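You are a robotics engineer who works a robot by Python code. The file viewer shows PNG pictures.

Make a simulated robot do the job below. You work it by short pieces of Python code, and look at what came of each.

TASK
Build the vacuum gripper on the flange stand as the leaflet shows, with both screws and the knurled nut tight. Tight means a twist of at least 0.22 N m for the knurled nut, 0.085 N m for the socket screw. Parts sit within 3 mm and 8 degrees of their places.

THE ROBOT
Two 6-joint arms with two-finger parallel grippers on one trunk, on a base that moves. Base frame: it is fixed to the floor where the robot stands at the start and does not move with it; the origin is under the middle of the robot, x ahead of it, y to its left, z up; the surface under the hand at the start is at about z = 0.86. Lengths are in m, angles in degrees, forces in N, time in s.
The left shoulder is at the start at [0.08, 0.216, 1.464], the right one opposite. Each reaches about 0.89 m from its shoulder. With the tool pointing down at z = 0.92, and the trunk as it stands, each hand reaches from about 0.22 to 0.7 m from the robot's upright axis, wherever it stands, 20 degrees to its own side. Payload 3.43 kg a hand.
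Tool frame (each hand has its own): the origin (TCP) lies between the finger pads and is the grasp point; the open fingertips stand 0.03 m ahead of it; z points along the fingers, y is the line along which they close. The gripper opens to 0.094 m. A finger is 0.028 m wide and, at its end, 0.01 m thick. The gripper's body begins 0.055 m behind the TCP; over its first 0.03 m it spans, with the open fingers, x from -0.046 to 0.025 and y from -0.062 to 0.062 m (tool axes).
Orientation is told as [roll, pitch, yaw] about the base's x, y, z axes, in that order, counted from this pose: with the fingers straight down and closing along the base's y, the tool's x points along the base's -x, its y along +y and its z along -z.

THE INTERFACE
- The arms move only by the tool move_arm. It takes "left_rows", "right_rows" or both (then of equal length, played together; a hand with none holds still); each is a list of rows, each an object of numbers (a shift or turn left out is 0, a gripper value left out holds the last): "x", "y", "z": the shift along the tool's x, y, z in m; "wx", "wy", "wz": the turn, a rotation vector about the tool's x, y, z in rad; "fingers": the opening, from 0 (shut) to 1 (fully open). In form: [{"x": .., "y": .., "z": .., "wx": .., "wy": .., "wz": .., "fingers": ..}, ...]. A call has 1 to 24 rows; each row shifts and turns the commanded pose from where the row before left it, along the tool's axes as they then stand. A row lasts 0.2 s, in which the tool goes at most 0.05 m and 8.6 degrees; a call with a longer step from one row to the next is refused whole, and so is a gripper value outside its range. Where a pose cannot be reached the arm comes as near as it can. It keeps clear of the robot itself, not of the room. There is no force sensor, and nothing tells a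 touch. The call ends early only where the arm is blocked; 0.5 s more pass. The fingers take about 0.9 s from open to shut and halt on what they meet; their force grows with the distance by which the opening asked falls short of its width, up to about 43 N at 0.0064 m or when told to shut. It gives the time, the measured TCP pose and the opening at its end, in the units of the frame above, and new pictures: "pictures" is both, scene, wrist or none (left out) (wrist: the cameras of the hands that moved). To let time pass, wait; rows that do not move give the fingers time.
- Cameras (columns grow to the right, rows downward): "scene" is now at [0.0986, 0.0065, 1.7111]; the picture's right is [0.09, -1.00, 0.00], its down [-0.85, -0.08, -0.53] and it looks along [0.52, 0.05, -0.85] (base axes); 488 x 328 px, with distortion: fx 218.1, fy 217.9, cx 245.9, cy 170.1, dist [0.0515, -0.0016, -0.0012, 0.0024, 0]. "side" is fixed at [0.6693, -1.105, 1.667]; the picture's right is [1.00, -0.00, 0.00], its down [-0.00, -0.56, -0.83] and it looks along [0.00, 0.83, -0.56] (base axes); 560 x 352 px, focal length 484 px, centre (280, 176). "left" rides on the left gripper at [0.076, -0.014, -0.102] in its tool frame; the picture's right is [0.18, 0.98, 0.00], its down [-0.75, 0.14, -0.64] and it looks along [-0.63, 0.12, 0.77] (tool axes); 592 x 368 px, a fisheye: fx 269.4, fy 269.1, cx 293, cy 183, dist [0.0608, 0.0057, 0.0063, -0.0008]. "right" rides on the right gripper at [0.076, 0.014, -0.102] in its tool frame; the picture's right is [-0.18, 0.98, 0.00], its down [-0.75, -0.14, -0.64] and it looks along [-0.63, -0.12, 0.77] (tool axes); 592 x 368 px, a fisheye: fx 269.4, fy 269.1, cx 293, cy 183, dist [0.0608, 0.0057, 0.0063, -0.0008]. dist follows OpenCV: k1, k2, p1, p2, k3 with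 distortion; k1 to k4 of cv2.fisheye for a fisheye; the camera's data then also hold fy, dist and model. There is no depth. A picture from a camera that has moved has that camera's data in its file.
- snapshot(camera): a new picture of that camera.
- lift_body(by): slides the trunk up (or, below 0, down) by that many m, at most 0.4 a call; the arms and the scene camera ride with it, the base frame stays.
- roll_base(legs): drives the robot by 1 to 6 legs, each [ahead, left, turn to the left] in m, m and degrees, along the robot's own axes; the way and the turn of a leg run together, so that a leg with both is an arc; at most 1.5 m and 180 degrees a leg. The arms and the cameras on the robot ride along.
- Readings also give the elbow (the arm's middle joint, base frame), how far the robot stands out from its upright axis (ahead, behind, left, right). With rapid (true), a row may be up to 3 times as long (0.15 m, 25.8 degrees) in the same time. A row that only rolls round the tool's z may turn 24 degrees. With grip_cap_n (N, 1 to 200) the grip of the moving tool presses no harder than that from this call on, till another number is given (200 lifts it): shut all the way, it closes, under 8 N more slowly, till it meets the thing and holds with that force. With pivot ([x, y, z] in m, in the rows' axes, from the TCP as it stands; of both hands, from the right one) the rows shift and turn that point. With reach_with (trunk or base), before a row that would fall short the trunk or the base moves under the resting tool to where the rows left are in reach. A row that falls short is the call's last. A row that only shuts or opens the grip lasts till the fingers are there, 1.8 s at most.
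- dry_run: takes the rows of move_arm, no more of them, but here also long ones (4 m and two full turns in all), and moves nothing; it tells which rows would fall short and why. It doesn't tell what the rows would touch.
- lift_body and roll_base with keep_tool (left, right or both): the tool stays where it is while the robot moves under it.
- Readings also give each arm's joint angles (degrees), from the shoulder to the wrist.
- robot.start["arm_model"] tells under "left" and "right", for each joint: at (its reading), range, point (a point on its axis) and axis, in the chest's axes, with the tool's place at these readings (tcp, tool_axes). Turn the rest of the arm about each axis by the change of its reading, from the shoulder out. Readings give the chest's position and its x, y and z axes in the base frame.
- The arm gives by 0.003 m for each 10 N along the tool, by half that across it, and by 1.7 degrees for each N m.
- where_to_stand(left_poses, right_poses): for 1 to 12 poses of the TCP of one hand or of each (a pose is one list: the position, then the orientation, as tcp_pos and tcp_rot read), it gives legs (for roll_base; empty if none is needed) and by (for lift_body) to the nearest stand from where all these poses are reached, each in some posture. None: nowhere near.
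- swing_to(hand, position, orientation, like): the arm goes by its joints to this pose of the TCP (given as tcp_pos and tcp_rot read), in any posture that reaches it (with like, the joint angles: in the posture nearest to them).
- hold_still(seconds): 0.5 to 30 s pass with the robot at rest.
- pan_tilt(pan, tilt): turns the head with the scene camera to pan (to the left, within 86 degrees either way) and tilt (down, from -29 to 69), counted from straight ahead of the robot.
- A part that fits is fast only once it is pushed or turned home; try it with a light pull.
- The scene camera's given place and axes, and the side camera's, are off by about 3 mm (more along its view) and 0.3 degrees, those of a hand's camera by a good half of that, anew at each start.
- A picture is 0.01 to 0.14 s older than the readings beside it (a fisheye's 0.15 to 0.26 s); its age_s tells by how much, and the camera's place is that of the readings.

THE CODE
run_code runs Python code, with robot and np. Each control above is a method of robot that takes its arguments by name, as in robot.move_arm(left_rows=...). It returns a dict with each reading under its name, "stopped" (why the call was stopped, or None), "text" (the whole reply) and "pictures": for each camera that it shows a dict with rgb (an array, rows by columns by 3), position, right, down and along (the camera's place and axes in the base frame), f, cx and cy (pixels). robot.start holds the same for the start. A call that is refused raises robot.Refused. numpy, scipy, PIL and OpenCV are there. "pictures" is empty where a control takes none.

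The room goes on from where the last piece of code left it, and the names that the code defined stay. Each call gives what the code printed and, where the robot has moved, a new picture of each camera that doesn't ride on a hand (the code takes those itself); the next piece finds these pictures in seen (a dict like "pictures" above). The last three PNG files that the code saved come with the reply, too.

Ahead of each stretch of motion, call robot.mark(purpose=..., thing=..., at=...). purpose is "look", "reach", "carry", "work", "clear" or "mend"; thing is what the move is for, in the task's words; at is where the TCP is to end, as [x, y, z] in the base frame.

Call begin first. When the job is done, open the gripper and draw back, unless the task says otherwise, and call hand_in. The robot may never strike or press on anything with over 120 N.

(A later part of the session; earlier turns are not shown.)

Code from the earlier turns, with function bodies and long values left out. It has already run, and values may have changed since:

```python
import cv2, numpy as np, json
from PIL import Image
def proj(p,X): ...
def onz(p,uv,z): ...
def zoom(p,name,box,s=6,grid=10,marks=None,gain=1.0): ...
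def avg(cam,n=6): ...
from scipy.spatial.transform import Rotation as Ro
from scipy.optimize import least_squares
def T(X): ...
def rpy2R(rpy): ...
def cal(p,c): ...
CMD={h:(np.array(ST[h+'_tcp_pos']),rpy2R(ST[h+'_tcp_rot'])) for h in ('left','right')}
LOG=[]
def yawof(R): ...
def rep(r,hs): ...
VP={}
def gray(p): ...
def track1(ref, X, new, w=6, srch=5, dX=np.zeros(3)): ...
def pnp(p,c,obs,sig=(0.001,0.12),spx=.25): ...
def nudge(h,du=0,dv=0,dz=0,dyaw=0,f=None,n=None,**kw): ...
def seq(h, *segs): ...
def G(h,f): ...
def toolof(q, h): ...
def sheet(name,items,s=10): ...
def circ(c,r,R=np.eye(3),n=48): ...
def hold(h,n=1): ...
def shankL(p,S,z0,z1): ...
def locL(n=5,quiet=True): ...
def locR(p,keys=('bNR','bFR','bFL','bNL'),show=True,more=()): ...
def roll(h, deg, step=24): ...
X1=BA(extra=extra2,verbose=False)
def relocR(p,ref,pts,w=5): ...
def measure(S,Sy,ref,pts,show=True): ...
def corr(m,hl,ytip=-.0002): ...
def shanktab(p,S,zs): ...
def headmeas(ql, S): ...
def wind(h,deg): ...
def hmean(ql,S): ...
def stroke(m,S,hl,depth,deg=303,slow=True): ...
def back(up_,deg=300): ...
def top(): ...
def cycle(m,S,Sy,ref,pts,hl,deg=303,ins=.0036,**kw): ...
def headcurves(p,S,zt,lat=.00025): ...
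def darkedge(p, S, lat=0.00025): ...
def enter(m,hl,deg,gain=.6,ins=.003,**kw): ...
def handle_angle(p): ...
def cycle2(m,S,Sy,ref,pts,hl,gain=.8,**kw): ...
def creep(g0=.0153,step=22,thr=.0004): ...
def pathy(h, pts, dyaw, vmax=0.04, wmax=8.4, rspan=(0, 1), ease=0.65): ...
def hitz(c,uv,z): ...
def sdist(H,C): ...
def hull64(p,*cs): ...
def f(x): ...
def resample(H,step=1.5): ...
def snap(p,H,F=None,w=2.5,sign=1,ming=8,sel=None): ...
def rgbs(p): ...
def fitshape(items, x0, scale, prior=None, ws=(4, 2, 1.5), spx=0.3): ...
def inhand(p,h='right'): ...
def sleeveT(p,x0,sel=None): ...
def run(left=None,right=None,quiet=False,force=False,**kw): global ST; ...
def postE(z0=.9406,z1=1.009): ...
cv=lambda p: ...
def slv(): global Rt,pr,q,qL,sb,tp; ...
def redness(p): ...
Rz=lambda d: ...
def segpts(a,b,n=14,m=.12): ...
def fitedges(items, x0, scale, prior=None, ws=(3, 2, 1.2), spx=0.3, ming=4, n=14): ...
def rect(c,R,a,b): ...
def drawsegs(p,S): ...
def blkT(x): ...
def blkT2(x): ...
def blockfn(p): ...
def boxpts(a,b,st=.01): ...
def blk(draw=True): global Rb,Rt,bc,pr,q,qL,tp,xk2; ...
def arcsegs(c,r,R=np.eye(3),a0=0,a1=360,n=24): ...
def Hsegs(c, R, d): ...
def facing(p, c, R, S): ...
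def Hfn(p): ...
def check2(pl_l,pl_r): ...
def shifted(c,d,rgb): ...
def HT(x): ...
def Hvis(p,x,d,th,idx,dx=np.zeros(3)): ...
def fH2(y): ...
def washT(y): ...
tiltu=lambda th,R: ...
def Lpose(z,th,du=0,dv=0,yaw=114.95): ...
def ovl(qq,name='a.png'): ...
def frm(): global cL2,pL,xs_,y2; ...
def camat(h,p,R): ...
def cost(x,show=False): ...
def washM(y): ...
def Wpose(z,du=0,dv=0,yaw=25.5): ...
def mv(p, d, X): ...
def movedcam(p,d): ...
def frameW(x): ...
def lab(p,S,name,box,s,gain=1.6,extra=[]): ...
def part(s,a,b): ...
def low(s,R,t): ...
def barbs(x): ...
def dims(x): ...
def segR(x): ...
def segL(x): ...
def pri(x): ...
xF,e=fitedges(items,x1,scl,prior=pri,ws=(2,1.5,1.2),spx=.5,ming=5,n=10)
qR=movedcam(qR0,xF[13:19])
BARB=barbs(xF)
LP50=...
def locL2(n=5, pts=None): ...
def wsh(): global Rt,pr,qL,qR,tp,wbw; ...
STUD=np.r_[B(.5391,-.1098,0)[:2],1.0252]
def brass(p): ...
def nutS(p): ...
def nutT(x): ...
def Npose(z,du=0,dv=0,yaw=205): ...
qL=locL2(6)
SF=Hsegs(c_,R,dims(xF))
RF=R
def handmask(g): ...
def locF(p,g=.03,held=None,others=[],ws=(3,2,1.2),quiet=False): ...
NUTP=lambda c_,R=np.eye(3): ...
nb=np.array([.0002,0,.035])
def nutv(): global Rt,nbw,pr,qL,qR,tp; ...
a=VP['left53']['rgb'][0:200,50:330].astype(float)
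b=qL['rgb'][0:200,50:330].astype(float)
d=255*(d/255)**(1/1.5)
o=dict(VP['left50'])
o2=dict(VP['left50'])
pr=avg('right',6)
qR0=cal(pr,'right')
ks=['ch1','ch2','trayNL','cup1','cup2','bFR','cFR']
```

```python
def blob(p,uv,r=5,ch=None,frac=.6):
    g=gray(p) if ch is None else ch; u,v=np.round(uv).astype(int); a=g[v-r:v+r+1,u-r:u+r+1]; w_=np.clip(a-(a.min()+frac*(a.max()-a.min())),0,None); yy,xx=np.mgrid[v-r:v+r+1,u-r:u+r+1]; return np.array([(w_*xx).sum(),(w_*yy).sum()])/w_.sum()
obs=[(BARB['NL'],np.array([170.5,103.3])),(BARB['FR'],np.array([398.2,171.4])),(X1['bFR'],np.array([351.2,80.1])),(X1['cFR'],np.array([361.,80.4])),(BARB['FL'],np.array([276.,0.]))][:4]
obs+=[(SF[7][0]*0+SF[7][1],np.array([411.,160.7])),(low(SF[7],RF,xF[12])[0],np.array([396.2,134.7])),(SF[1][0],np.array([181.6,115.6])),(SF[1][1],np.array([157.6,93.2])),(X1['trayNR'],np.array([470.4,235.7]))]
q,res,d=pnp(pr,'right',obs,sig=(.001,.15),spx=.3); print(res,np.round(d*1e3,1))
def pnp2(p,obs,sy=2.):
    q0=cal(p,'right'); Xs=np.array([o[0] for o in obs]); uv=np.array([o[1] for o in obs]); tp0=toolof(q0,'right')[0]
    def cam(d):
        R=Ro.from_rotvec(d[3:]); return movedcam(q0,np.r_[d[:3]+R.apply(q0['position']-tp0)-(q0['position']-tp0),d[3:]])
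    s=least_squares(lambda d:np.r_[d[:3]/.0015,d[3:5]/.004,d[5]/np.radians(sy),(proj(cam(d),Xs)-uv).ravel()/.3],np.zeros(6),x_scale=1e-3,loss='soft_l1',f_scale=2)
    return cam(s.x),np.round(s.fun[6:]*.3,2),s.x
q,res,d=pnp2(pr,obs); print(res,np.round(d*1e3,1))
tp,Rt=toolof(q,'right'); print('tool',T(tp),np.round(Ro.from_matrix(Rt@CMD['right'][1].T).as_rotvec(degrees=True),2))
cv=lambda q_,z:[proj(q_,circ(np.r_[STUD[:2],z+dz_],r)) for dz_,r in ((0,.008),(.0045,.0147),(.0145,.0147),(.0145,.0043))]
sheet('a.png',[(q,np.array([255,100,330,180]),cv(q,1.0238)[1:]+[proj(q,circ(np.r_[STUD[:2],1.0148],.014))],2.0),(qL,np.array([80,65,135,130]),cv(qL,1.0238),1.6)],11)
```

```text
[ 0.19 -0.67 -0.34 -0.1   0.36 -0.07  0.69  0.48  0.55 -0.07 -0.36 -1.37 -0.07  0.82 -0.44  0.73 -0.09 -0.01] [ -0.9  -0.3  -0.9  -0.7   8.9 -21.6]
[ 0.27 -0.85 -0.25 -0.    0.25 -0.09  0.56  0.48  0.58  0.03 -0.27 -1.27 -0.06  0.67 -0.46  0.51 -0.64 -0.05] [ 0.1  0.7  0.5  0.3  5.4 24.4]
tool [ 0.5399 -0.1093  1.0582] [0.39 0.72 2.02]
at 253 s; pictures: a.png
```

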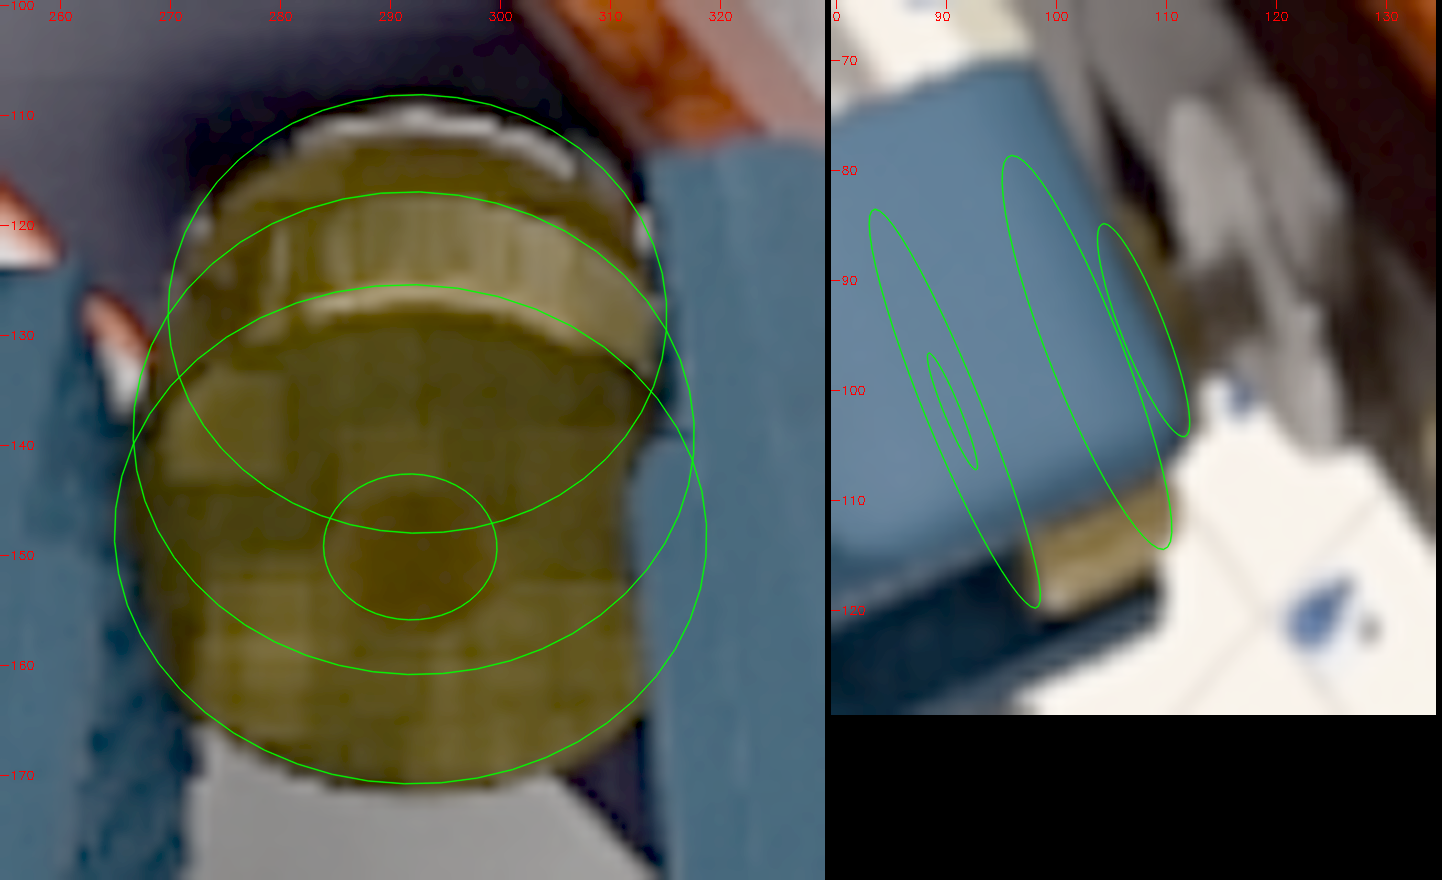

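```python
for i,(c_,r_) in enumerate(LOG):
    if 'right_tcp_rot' not in r_: continue
    e=Ro.from_matrix(rpy2R(r_['right_tcp_rot'])@c_['right'][1].T).as_rotvec(degrees=True)
    if 30<r_['time']<175 or r_['time']>248: print(i,r_['time'],'yaw %.0f'%yawof(c_['right'][1]),'j7',r_['right_joint angles'][6],'lag %.1f'%e[2],'gap',r_['right_finger_gap'],'dz %.1f'%((r_['right_tcp_pos'][2]-c_['right'][0][2])*1e3),'z %.4f'%c_['right'][0][2])
```

```text
14 33.9 yaw 25 j7 21.9 lag -0.3 gap 0.0204 dz -2.4 z 0.9400
15 35.0 yaw 25 j7 22.2 lag -0.3 gap 0.0204 dz -0.6 z 0.9147
16 36.5 yaw 25 j7 22.1 lag -0.3 gap 0.0085 dz -0.7 z 0.9147
17 40.8 yaw 115 j7 -43.0 lag -0.2 gap 0.0085 dz -1.2 z 0.9900
18 41.7 yaw 115 j7 -42.9 lag -0.2 gap 0.0085 dz -0.0 z 0.9872
19 42.7 yaw 115 j7 -42.9 lag -0.2 gap 0.0085 dz -1.8 z 0.9727
20 44.5 yaw 115 j7 -42.9 lag -0.2 gap 0.0206 dz -0.6 z 0.9947
21 47.5 yaw 113 j7 -84.1 lag -0.1 gap 0.0399 dz -2.2 z 1.0550
22 49.1 yaw 115 j7 -85.9 lag -0.1 gap 0.0399 dz -1.6 z 1.0030
23 50.6 yaw 115 j7 -85.9 lag -0.1 gap 0.015 dz -1.4 z 1.0033
24 52.1 yaw 115 j7 -85.8 lag -0.1 gap 0.015 dz -0.6 z 1.0613
25 55.0 yaw 145 j7 -72.8 lag -0.1 gap 0.015 dz 0.5 z 1.0900
26 56.7 yaw -125 j7 -162.9 lag -0.1 gap 0.015 dz 0.9 z 1.0855
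27 57.5 yaw -125 j7 -162.9 lag -0.2 gap 0.015 dz 0.8 z 1.0755
28 58.2 yaw -125 j7 -162.8 lag -0.2 gap 0.015 dz 1.3 z 1.0730
29 58.9 yaw -125 j7 -162.8 lag -0.3 gap 0.015 dz 2.2 z 1.0685
30 60.5 yaw 175 j7 -103.0 lag -0.1 gap 0.015 dz 0.2 z 1.0685
31 63.4 yaw -95 j7 167.0 lag -0.0 gap 0.015 dz 0.9 z 1.0670
32 67.1 yaw -152 j7 -135.8 lag -0.2 gap 0.015 dz 1.5 z 1.0722
33 71.0 yaw -95 j7 167.3 lag -0.4 gap 0.015 dz 1.1 z 1.0662
34 74.6 yaw -152 j7 -136.0 lag -0.2 gap 0.015 dz 1.7 z 1.0714
35 78.5 yaw -95 j7 166.9 lag 0.1 gap 0.015 dz 2.6 z 1.0644
36 82.2 yaw -152 j7 -136.1 lag -0.1 gap 0.015 dz 1.6 z 1.0692
37 86.0 yaw -95 j7 167.2 lag -0.3 gap 0.015 dz 2.8 z 1.0630
38 89.6 yaw -152 j7 -136.1 lag -0.0 gap 0.015 dz 0.9 z 1.0678
39 92.6 yaw 21 j7 50.9 lag -0.2 gap 0.0152 dz 0.9 z 1.0637
40 93.3 yaw -3 j7 74.6 lag 0.2 gap 0.0152 dz 0.8 z 1.0637
41 94.0 yaw -27 j7 98.8 lag -0.0 gap 0.0153 dz 0.7 z 1.0637
42 94.9 yaw -51 j7 122.2 lag 0.5 gap 0.0152 dz 0.6 z 1.0637
43 95.6 yaw -75 j7 146.5 lag 0.4 gap 0.0152 dz 0.7 z 1.0637
44 96.2 yaw -96 j7 167.8 lag 0.1 gap 0.0153 dz 0.7 z 1.0637
45 99.9 yaw -153 j7 -135.3 lag -0.0 gap 0.0152 dz 0.0 z 1.0693
46 101.6 yaw 163 j7 -92.0 lag 0.8 gap 0.0158 dz 1.8 z 1.0636
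47 102.8 yaw 133 j7 -61.6 lag 0.5 gap 0.0167 dz 3.1 z 1.0636
48 107.5 yaw -120 j7 -164.0 lag -0.1 gap 0.015 dz 1.3 z 1.0820
49 108.4 yaw -120 j7 -163.9 lag -0.2 gap 0.0149 dz 0.3 z 1.0731
50 110.6 yaw 176 j7 -100.1 lag 0.0 gap 0.0153 dz -0.4 z 1.0683
51 113.6 yaw -91 j7 166.7 lag 0.2 gap 0.0153 dz 1.6 z 1.0669
52 117.1 yaw -148 j7 -135.9 lag -0.1 gap 0.0153 dz 0.1 z 1.0725
53 121.1 yaw -91 j7 166.7 lag 0.1 gap 0.0153 dz -0.0 z 1.0672
54 124.8 yaw -148 j7 -136.1 lag 0.1 gap 0.0153 dz 0.6 z 1.0728
55 128.8 yaw -91 j7 166.7 lag 0.4 gap 0.0153 dz 0.5 z 1.0660
56 132.3 yaw -148 j7 -136.0 lag 0.1 gap 0.0153 dz 0.9 z 1.0716
57 136.3 yaw -91 j7 166.7 lag 0.4 gap 0.0153 dz 1.3 z 1.0656
58 140.0 yaw -148 j7 -136.2 lag 0.2 gap 0.0153 dz 0.2 z 1.0712
59 142.5 yaw 49 j7 26.7 lag 0.4 gap 0.0158 dz 1.5 z 1.0644
60 143.4 yaw 35 j7 40.6 lag 0.4 gap 0.0158 dz -0.6 z 1.0644
61 144.2 yaw 15 j7 60.7 lag 0.3 gap 0.0158 dz -1.0 z 1.0644
62 144.8 yaw -5 j7 80.5 lag 0.5 gap 0.0158 dz -1.0 z 1.0644
63 145.5 yaw -25 j7 100.7 lag 0.3 gap 0.0158 dz -1.0 z 1.0644
64 146.0 yaw -45 j7 120.5 lag 0.3 gap 0.0158 dz -0.5 z 1.0644
65 146.7 yaw -65 j7 140.7 lag 0.2 gap 0.0158 dz -0.5 z 1.0644
66 147.2 yaw -85 j7 160.6 lag 0.4 gap 0.0158 dz -0.5 z 1.0644
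67 147.8 yaw -92 j7 167.5 lag 0.3 gap 0.0158 dz -0.4 z 1.0644
68 148.2 yaw -92 j7 167.5 lag 0.4 gap 0.0158 dz -0.4 z 1.0644
69 151.6 yaw 151 j7 -75.5 lag 0.3 gap 0.0158 dz 0.5 z 1.0700
70 153.0 yaw 131 j7 -55.8 lag 0.5 gap 0.0158 dz 4.4 z 1.0638
71 153.6 yaw 116 j7 -40.7 lag 0.4 gap 0.0158 dz 4.3 z 1.0638
72 154.2 yaw 101 j7 -25.6 lag 0.4 gap 0.0158 dz 4.3 z 1.0638
73 154.9 yaw 86 j7 -10.5 lag 0.4 gap 0.0158 dz 2.2 z 1.0638
74 155.4 yaw 71 j7 4.3 lag 0.5 gap 0.0158 dz 2.2 z 1.0638
75 156.0 yaw 56 j7 19.8 lag 0.2 gap 0.0158 dz 1.9 z 1.0638
76 156.6 yaw 41 j7 34.4 lag 0.5 gap 0.0158 dz -0.0 z 1.0638
77 157.3 yaw 26 j7 49.4 lag 0.5 gap 0.0158 dz 0.5 z 1.0638
78 157.9 yaw 11 j7 64.6 lag 0.5 gap 0.0158 dz 0.4 z 1.0638
79 158.6 yaw -4 j7 79.5 lag 0.5 gap 0.0158 dz -0.1 z 1.0638
80 159.2 yaw -19 j7 94.4 lag 0.5 gap 0.0158 dz -0.1 z 1.0638
81 159.9 yaw -34 j7 109.6 lag 0.4 gap 0.0158 dz -0.2 z 1.0638
82 160.4 yaw -49 j7 124.4 lag 0.7 gap 0.0158 dz -0.2 z 1.0638
83 160.9 yaw -64 j7 139.4 lag 0.7 gap 0.0158 dz -0.2 z 1.0638
84 161.5 yaw -79 j7 154.1 lag 0.8 gap 0.0159 dz -0.2 z 1.0638
85 162.0 yaw -92 j7 167.4 lag 0.8 gap 0.0161 dz -0.2 z 1.0638
86 162.4 yaw -92 j7 167.5 lag 0.8 gap 0.0161 dz -0.2 z 1.0638
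87 163.9 yaw -88 j7 163.6 lag 0.2 gap 0.015 dz -0.3 z 1.0788
88 169.6 yaw 115 j7 -86.2 lag 0.3 gap 0.015 dz -1.0 z 1.0500
89 170.3 yaw 115 j7 -86.2 lag 0.3 gap 0.015 dz -0.9 z 1.0500
90 171.6 yaw 115 j7 -86.0 lag 0.3 gap 0.015 dz -0.5 z 1.0358
91 172.3 yaw 115 j7 -86.1 lag 0.3 gap 0.015 dz 0.3 z 1.0338
92 173.2 yaw 115 j7 -86.2 lag 0.3 gap 0.015 dz -0.6 z 1.0248
93 174.5 yaw 115 j7 -86.2 lag 0.3 gap 0.015 dz 2.0 z 1.0022
127 248.6 yaw -155 j7 -131.1 lag 0.2 gap 0.029 dz -0.7 z 1.0630
128 249.6 yaw -155 j7 -131.1 lag 0.2 gap 0.029 dz -0.4 z 1.0568
129 252.9 yaw -95 j7 168.6 lag 0.5 gap 0.0274 dz 0.4 z 1.0556
at 253 s; pictures: none, as the robot has not moved
```

```python
r=robot.hold_still(seconds=.5); rep(r,['right'])
nutv(); print(pr.get('age_s'))
cv=lambda q_,z:[proj(q_,circ(np.r_[STUD[:2],z+dz_],r)) for dz_,r in ((0,.0095),(.0045,.015),(.0145,.015),(.0145,.0043))]
sheet('a.png',[(qR,np.array([255,100,330,180]),cv(qR,1.0238)[1:]+[proj(qR,circ(np.r_[STUD[:2],1.0148],.014))],2.0),(qL,np.array([80,65,135,130]),cv(qL,1.0238),1.6)],11)
```

```text
right T [ 0.5377 -0.11    1.0561] rot [-0.3, 0.2, -94.4] gap 0.0275 err mm [-1.2 -0.2  0.5] deg [0.2 0.3 0.6] q [-47.8, 35.4, 0.0, 66.6, 0.4, -101.9, 168.4]
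t 253.4 stopped None trunk [-0.838, 0.002]
left picture shift [-0.03 -0.91]
edges 11 rms 0.21 d [-0.3  0.7 -0.1 -0.5  0.1 -0. ]
tool [ 0.5392 -0.1094  1.0578] lag [0.3  0.43 0.78] tool-cmd mm [0.34 0.42 2.21] nut bottom [ 0.5392 -0.1089  1.0228] off mm [ 0.08  0.87 -2.38]
0.245
at 253 s; pictures: scene, side, b.png, a.png
```

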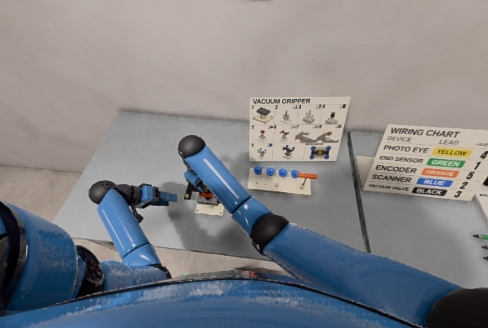

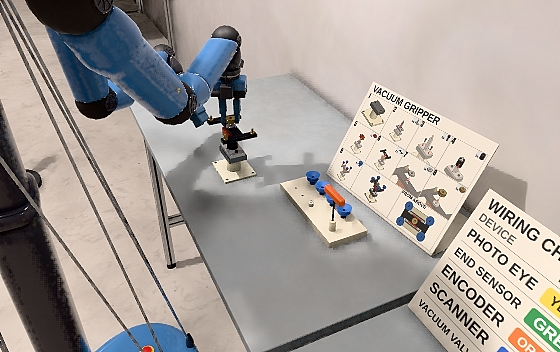

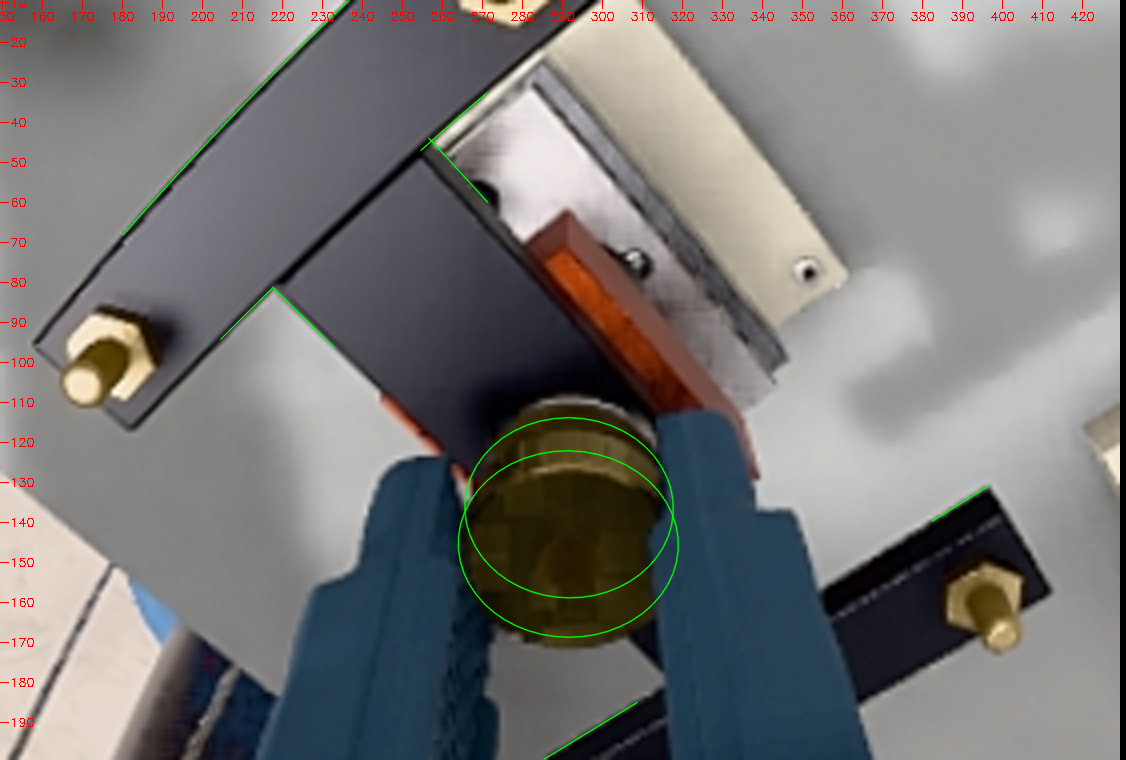

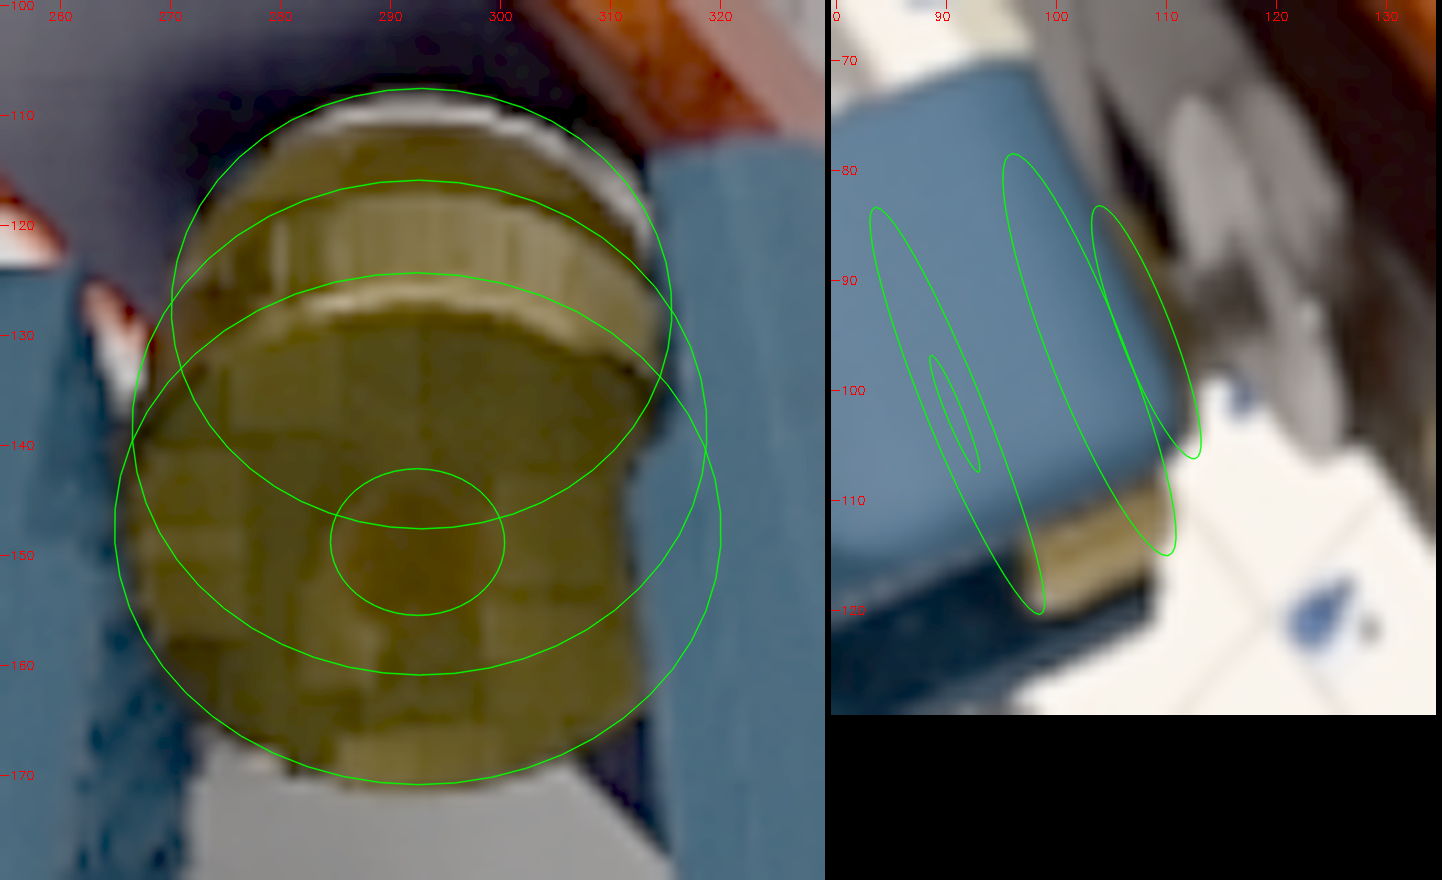

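```python
run(right=seq('right',G('right',.42),lambda:roll('right',300,24),hold('right',3)))
def nutfree(z0,name='a.png'):
    global pr,qR,qL,tp,Rt
    pr=avg('right',6); qL=locL2(6); qR=locF(pr,.04,NUTP(nb)); tp,Rt=toolof(qR,'right')
    print('tool',T(tp),'lag',np.round(Ro.from_matrix(Rt@CMD['right'][1].T).as_rotvec(degrees=True),2),'tool-cmd mm',np.round(T(tp-CMD['right'][0])*1e3,2))
    sheet(name,[(qR,np.array([255,100,330,180]),cv(qR,z0)[1:],1.3),(qL,np.array([75,65,135,130]),cv(qL,z0),1.4)],11)
    sheet('b.png',[(qR,np.array([255,100,330,180]),[],1.3),(qL,np.array([75,65,135,130]),[],1.4)],11)
nutfree(1.0238)
```

```text
right T [ 0.5354 -0.1111  1.0559] rot [0.2, -0.3, -154.6] gap 0.0395 err mm [-3.5 -1.3  0.3] deg [-0.3  0.2  0.4] q [-48.0, 35.6, 0.0, 66.2, 0.1, -102.1, -131.3]
t 257.4 stopped None trunk [-0.838, 0.002]
left picture shift [ 0.3  -0.51]
edges 15 rms 0.17 d [ 0.8 -0.2  1.   0.2 -0.1  2.6]
tool [ 0.5375 -0.1107  1.0571] lag [-0.29  0.11  0.78] tool-cmd mm [-1.37 -0.94  1.51]
at 257 s; pictures: scene, side, a.png, b.png
```

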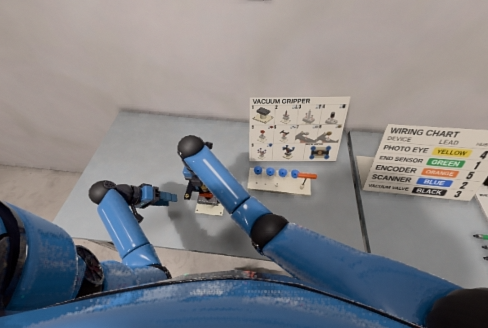

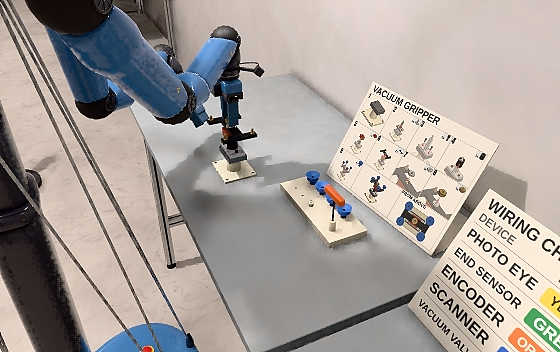

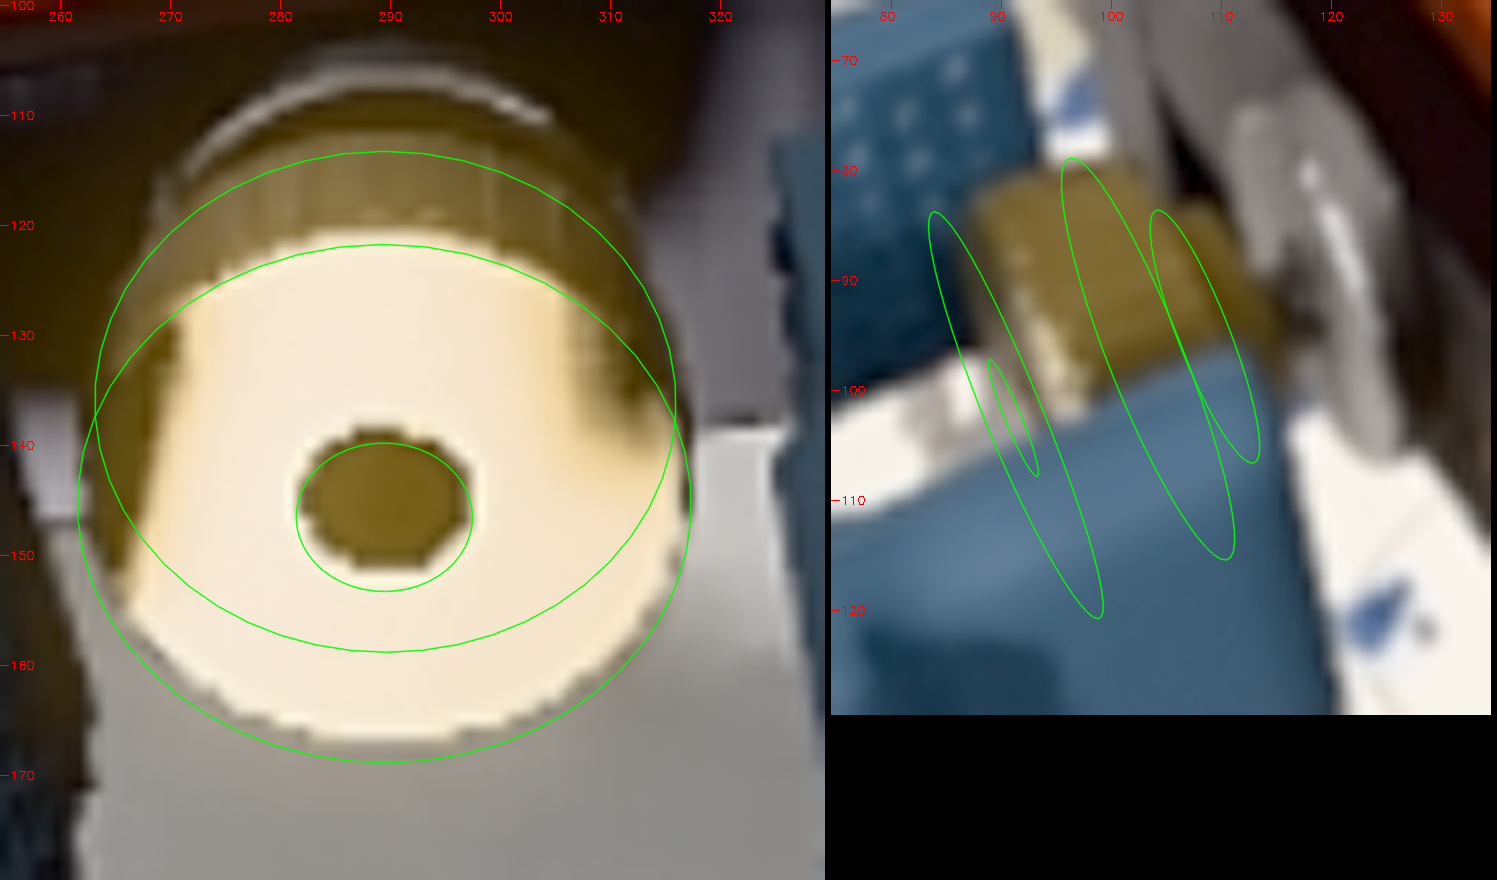

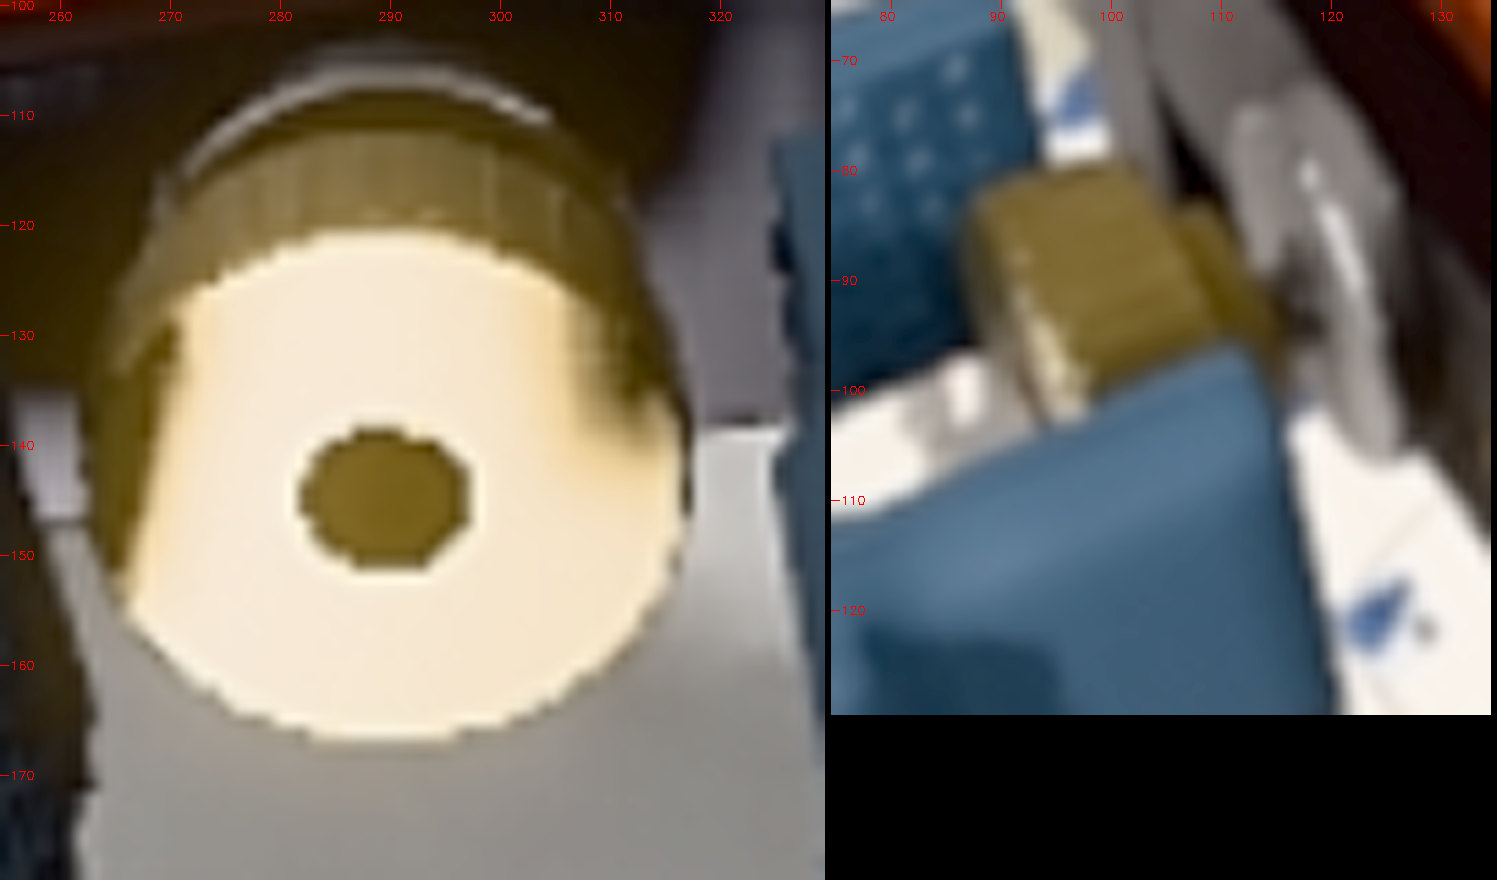

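```python
def nutz(z0=1.0357,show=True):
    # height of the nut's top on the stud's axis, from both cameras
    dL=qL['position']-STUD; aL=np.degrees(np.arctan2(dL[1],dL[0])); dR=qR['position']-STUD; aR=np.degrees(np.arctan2(dR[1],dR[0]))
    fR=lambda x:arcsegs(x[:3],x[3],a0=aR+125,a1=aR+235,n=8)+arcsegs(x[:3],x[3],a0=aR-40,a1=aR+40,n=6)+arcsegs(x[:3],x[4],n=8)
    x,e=fitedges([(qR,fR)],np.r_[STUD[:2],z0,.0147,.0042],[1e-3]*5,prior=lambda x:np.r_[(x[:2]-STUD[:2])/.00002],ws=(3,2,1.2),n=3,ming=6)
    if show: sheet('a.png',[(qR,np.array([255,95,330,180]),drawsegs(qR,fR(x)),1.3),(qL,np.array([75,65,135,130]),cv(qL,x[2]-.0145)[2:3]+[proj(qL,circ(np.r_[STUD[:2],x[2]-.0152],.009))],1.4)],11)
    print('nut top %.4f R %.4f'%(x[2],x[3])); return x[2]
VP['left60']=qL; VP['right60']=qR; zN=[nutz()]
run(right=seq('right',lambda:nudge('right',du=.001,dv=.0006,dz=-.0005,n=1),hold('right',1),G('right',0.0)),grip_cap_n=10)
run(right=seq('right',lambda:nudge('right',dz=-.0008,n=1),lambda:roll('right',-12,12),lambda:roll('right',-288,24),hold('right',1)))
run(right=seq('right',G('right',.40),lambda:roll('right',300,24),hold('right',3)))
nutfree(1.02); zN.append(nutz(zN[-1]-.001))
```

```text
nut top 1.0367 R 0.0147
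right T [ 0.538  -0.1103  1.0562] rot [-0.1, -0.3, -154.5] gap 0.0293 err mm [-1.9 -1.1  1.1] deg [-0.   0.3  0.5] q [-47.9, 35.7, 0.0, 66.0, 0.4, -101.8, -131.4]
t 259.2 stopped None trunk [-0.838, 0.002]
right T [ 0.5389 -0.1096  1.0548] rot [0.0, -0.3, -94.9] gap 0.0293 err mm [-1.  -0.4  0.5] deg [-0.3  0.   0.1] q [-48.0, 35.6, 0.0, 65.9, -0.1, -101.7, 169.1]
t 262.5 stopped None trunk [-0.838, 0.002]
right T [ 0.5376 -0.1094  1.0536] rot [0.3, -0.2, -154.3] gap 0.0373 err mm [-2.3 -0.2 -0.7] deg [-0.4  0.1  0.7] q [-47.9, 35.8, 0.0, 65.6, 0.1, -101.6, -131.6]
t 266.4 stopped None trunk [-0.838, 0.002]
left picture shift [ 0.29 -0.59]
edges 15 rms 0.14 d [ 0.7 -0.5  0.5 -0.  -0.1  2.1]
tool [ 0.5398 -0.11    1.0556] lag [-0.21  0.09  0.92] tool-cmd mm [-0.13 -0.84  1.33]
nut top 1.0356 R 0.0147
at 266 s; pictures: scene, side, b.png, a.png
```

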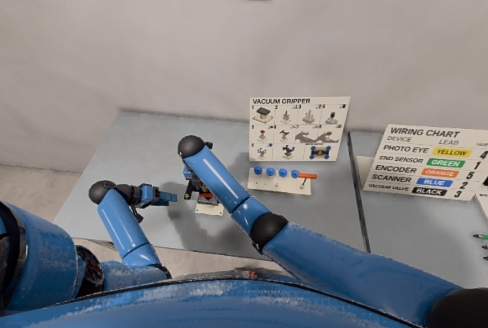

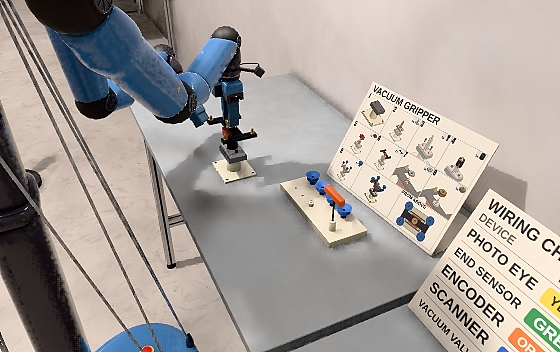

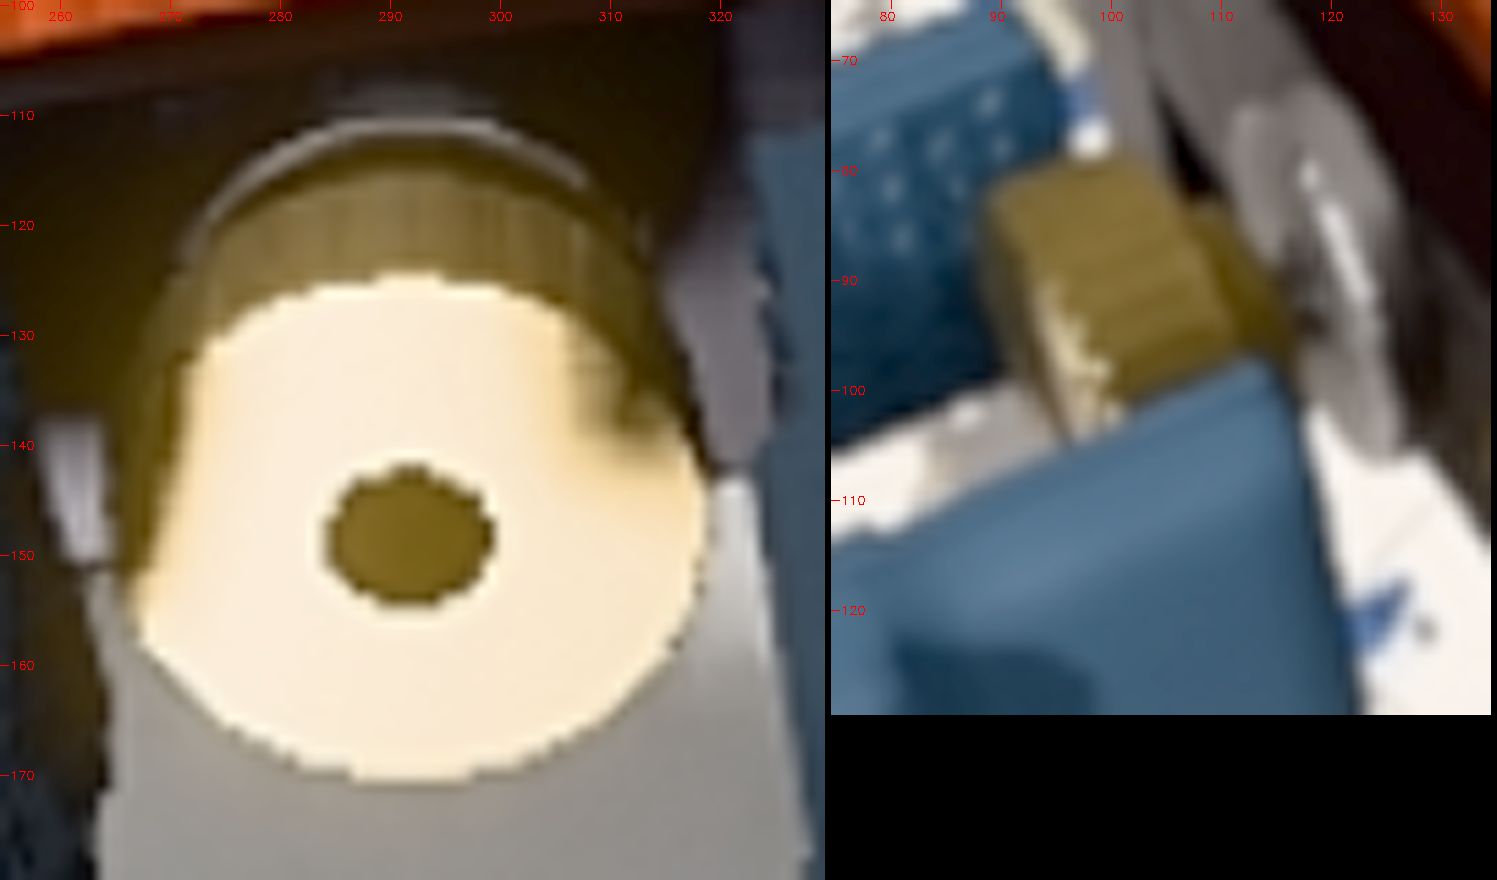

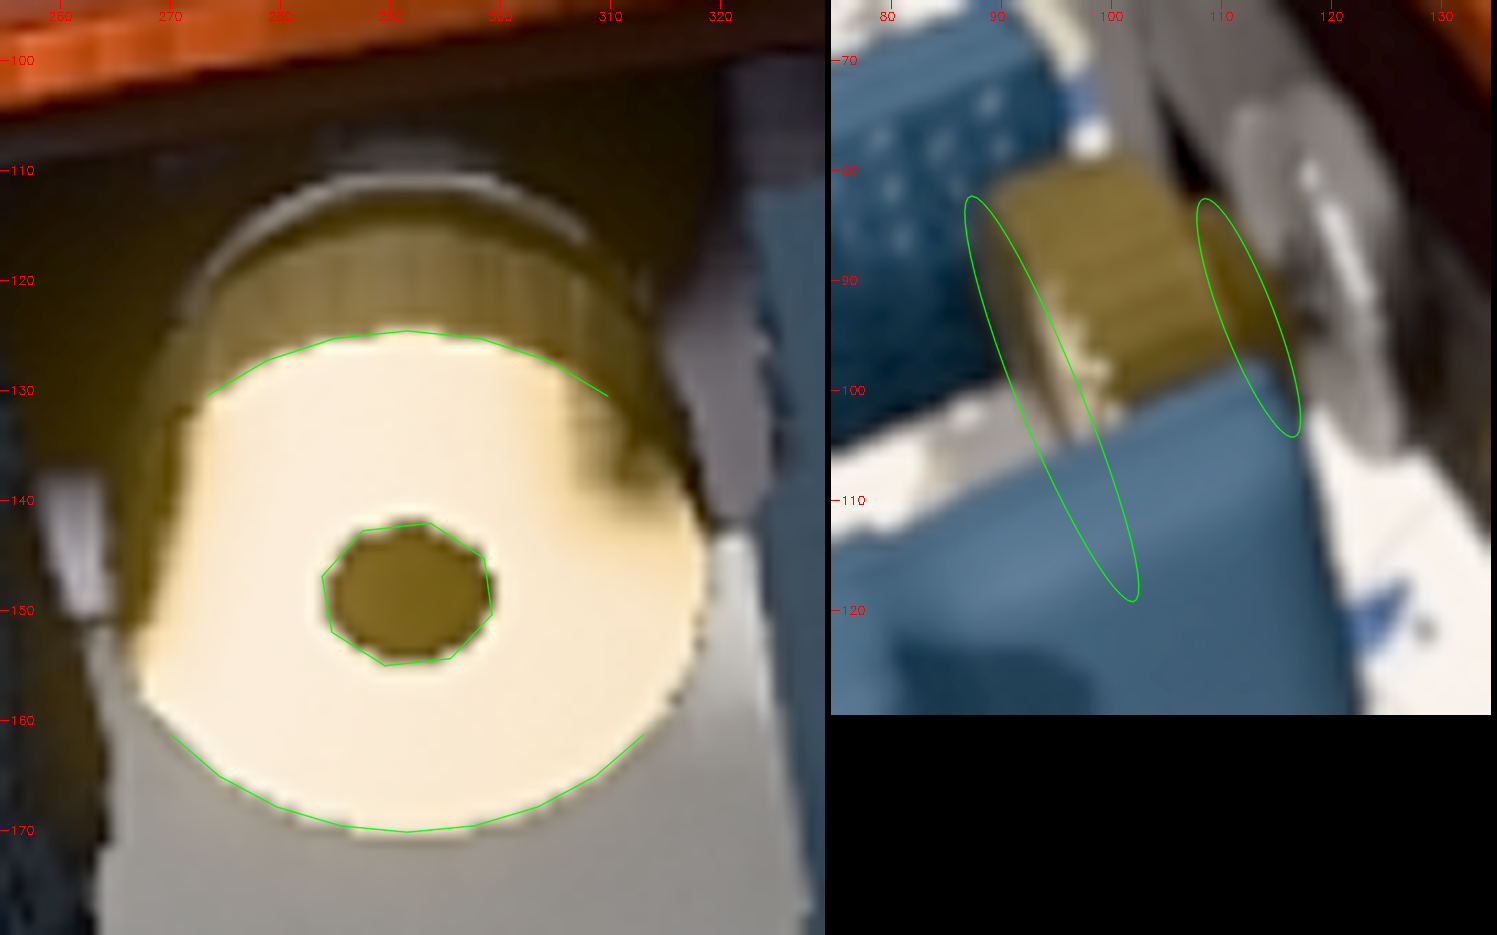

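```python
def back(deg,dz,f=.40):
    def last():
        p,R=CMD['right']; return [(p+[0,0,dz],R@Ro.from_euler('z',-8,degrees=True).as_matrix(),None)]
    return [G('right',f),lambda:roll('right',deg-8,24),last]
def stroke(deg): return [G('right',0.0),lambda:roll('right',-deg,24),hold('right',1)]
run(right=seq('right',*stroke(300)))
run(right=seq('right',*back(330,-.0015)),quiet=True); run(right=seq('right',*stroke(330)))
run(right=seq('right',*back(330,-.0012)),quiet=True); run(right=seq('right',*stroke(330)))
run(right=seq('right',*back(330,-.0012),hold('right',3)))
nutfree(1.018); zN.append(nutz(zN[-1]-.0033))
```

```text
right T [ 0.5394 -0.1095  1.0546] rot [-0.1, 0.3, -94.6] gap 0.0274 err mm [-0.5 -0.3  0.3] deg [0.3 0.1 0.4] q [-47.9, 35.4, 0.0, 66.3, 0.1, -101.4, 168.6]
t 270.8 stopped None trunk [-0.838, 0.002]
right T [ 0.5387 -0.1117  1.0526] rot [-0.1, -0.2, -94.7] gap 0.0274 err mm [-1.2 -2.5 -0.2] deg [-0.2  0.1  0.3] q [-47.9, 35.4, 0.0, 65.8, 0.0, -101.4, 168.8]
t 279.2 stopped None trunk [-0.838, 0.002]
right T [ 0.5384 -0.1105  1.0516] rot [0.0, 0.0, -94.6] gap 0.0275 err mm [-1.5 -1.3  0. ] deg [-0.  -0.   0.4] q [-48.0, 35.5, 0.0, 65.6, 0.0, -101.0, 168.7]
t 287.5 stopped None trunk [-0.838, 0.002]
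right T [ 0.538  -0.1103  1.0514] rot [-0.1, -0.2, -124.4] gap 0.0374 err mm [-1.9 -1.1  1. ] deg [-0.1  0.2  0.6] q [-48.0, 35.6, 0.0, 65.3, 0.2, -100.9, -161.4]
t 291.8 stopped None trunk [-0.838, 0.002]
left picture shift [ 0.29 -0.5 ]
edges 12 rms 0.27 d [0.3 0.5 1.5 0.4 0.7 0.2]
tool [ 0.541  -0.1085  1.0531] lag [0.07 0.23 0.66] tool-cmd mm [1.13 0.67 2.72]
nut top 1.0309 R 0.0148
at 292 s; pictures: scene, side, b.png, a.png
```

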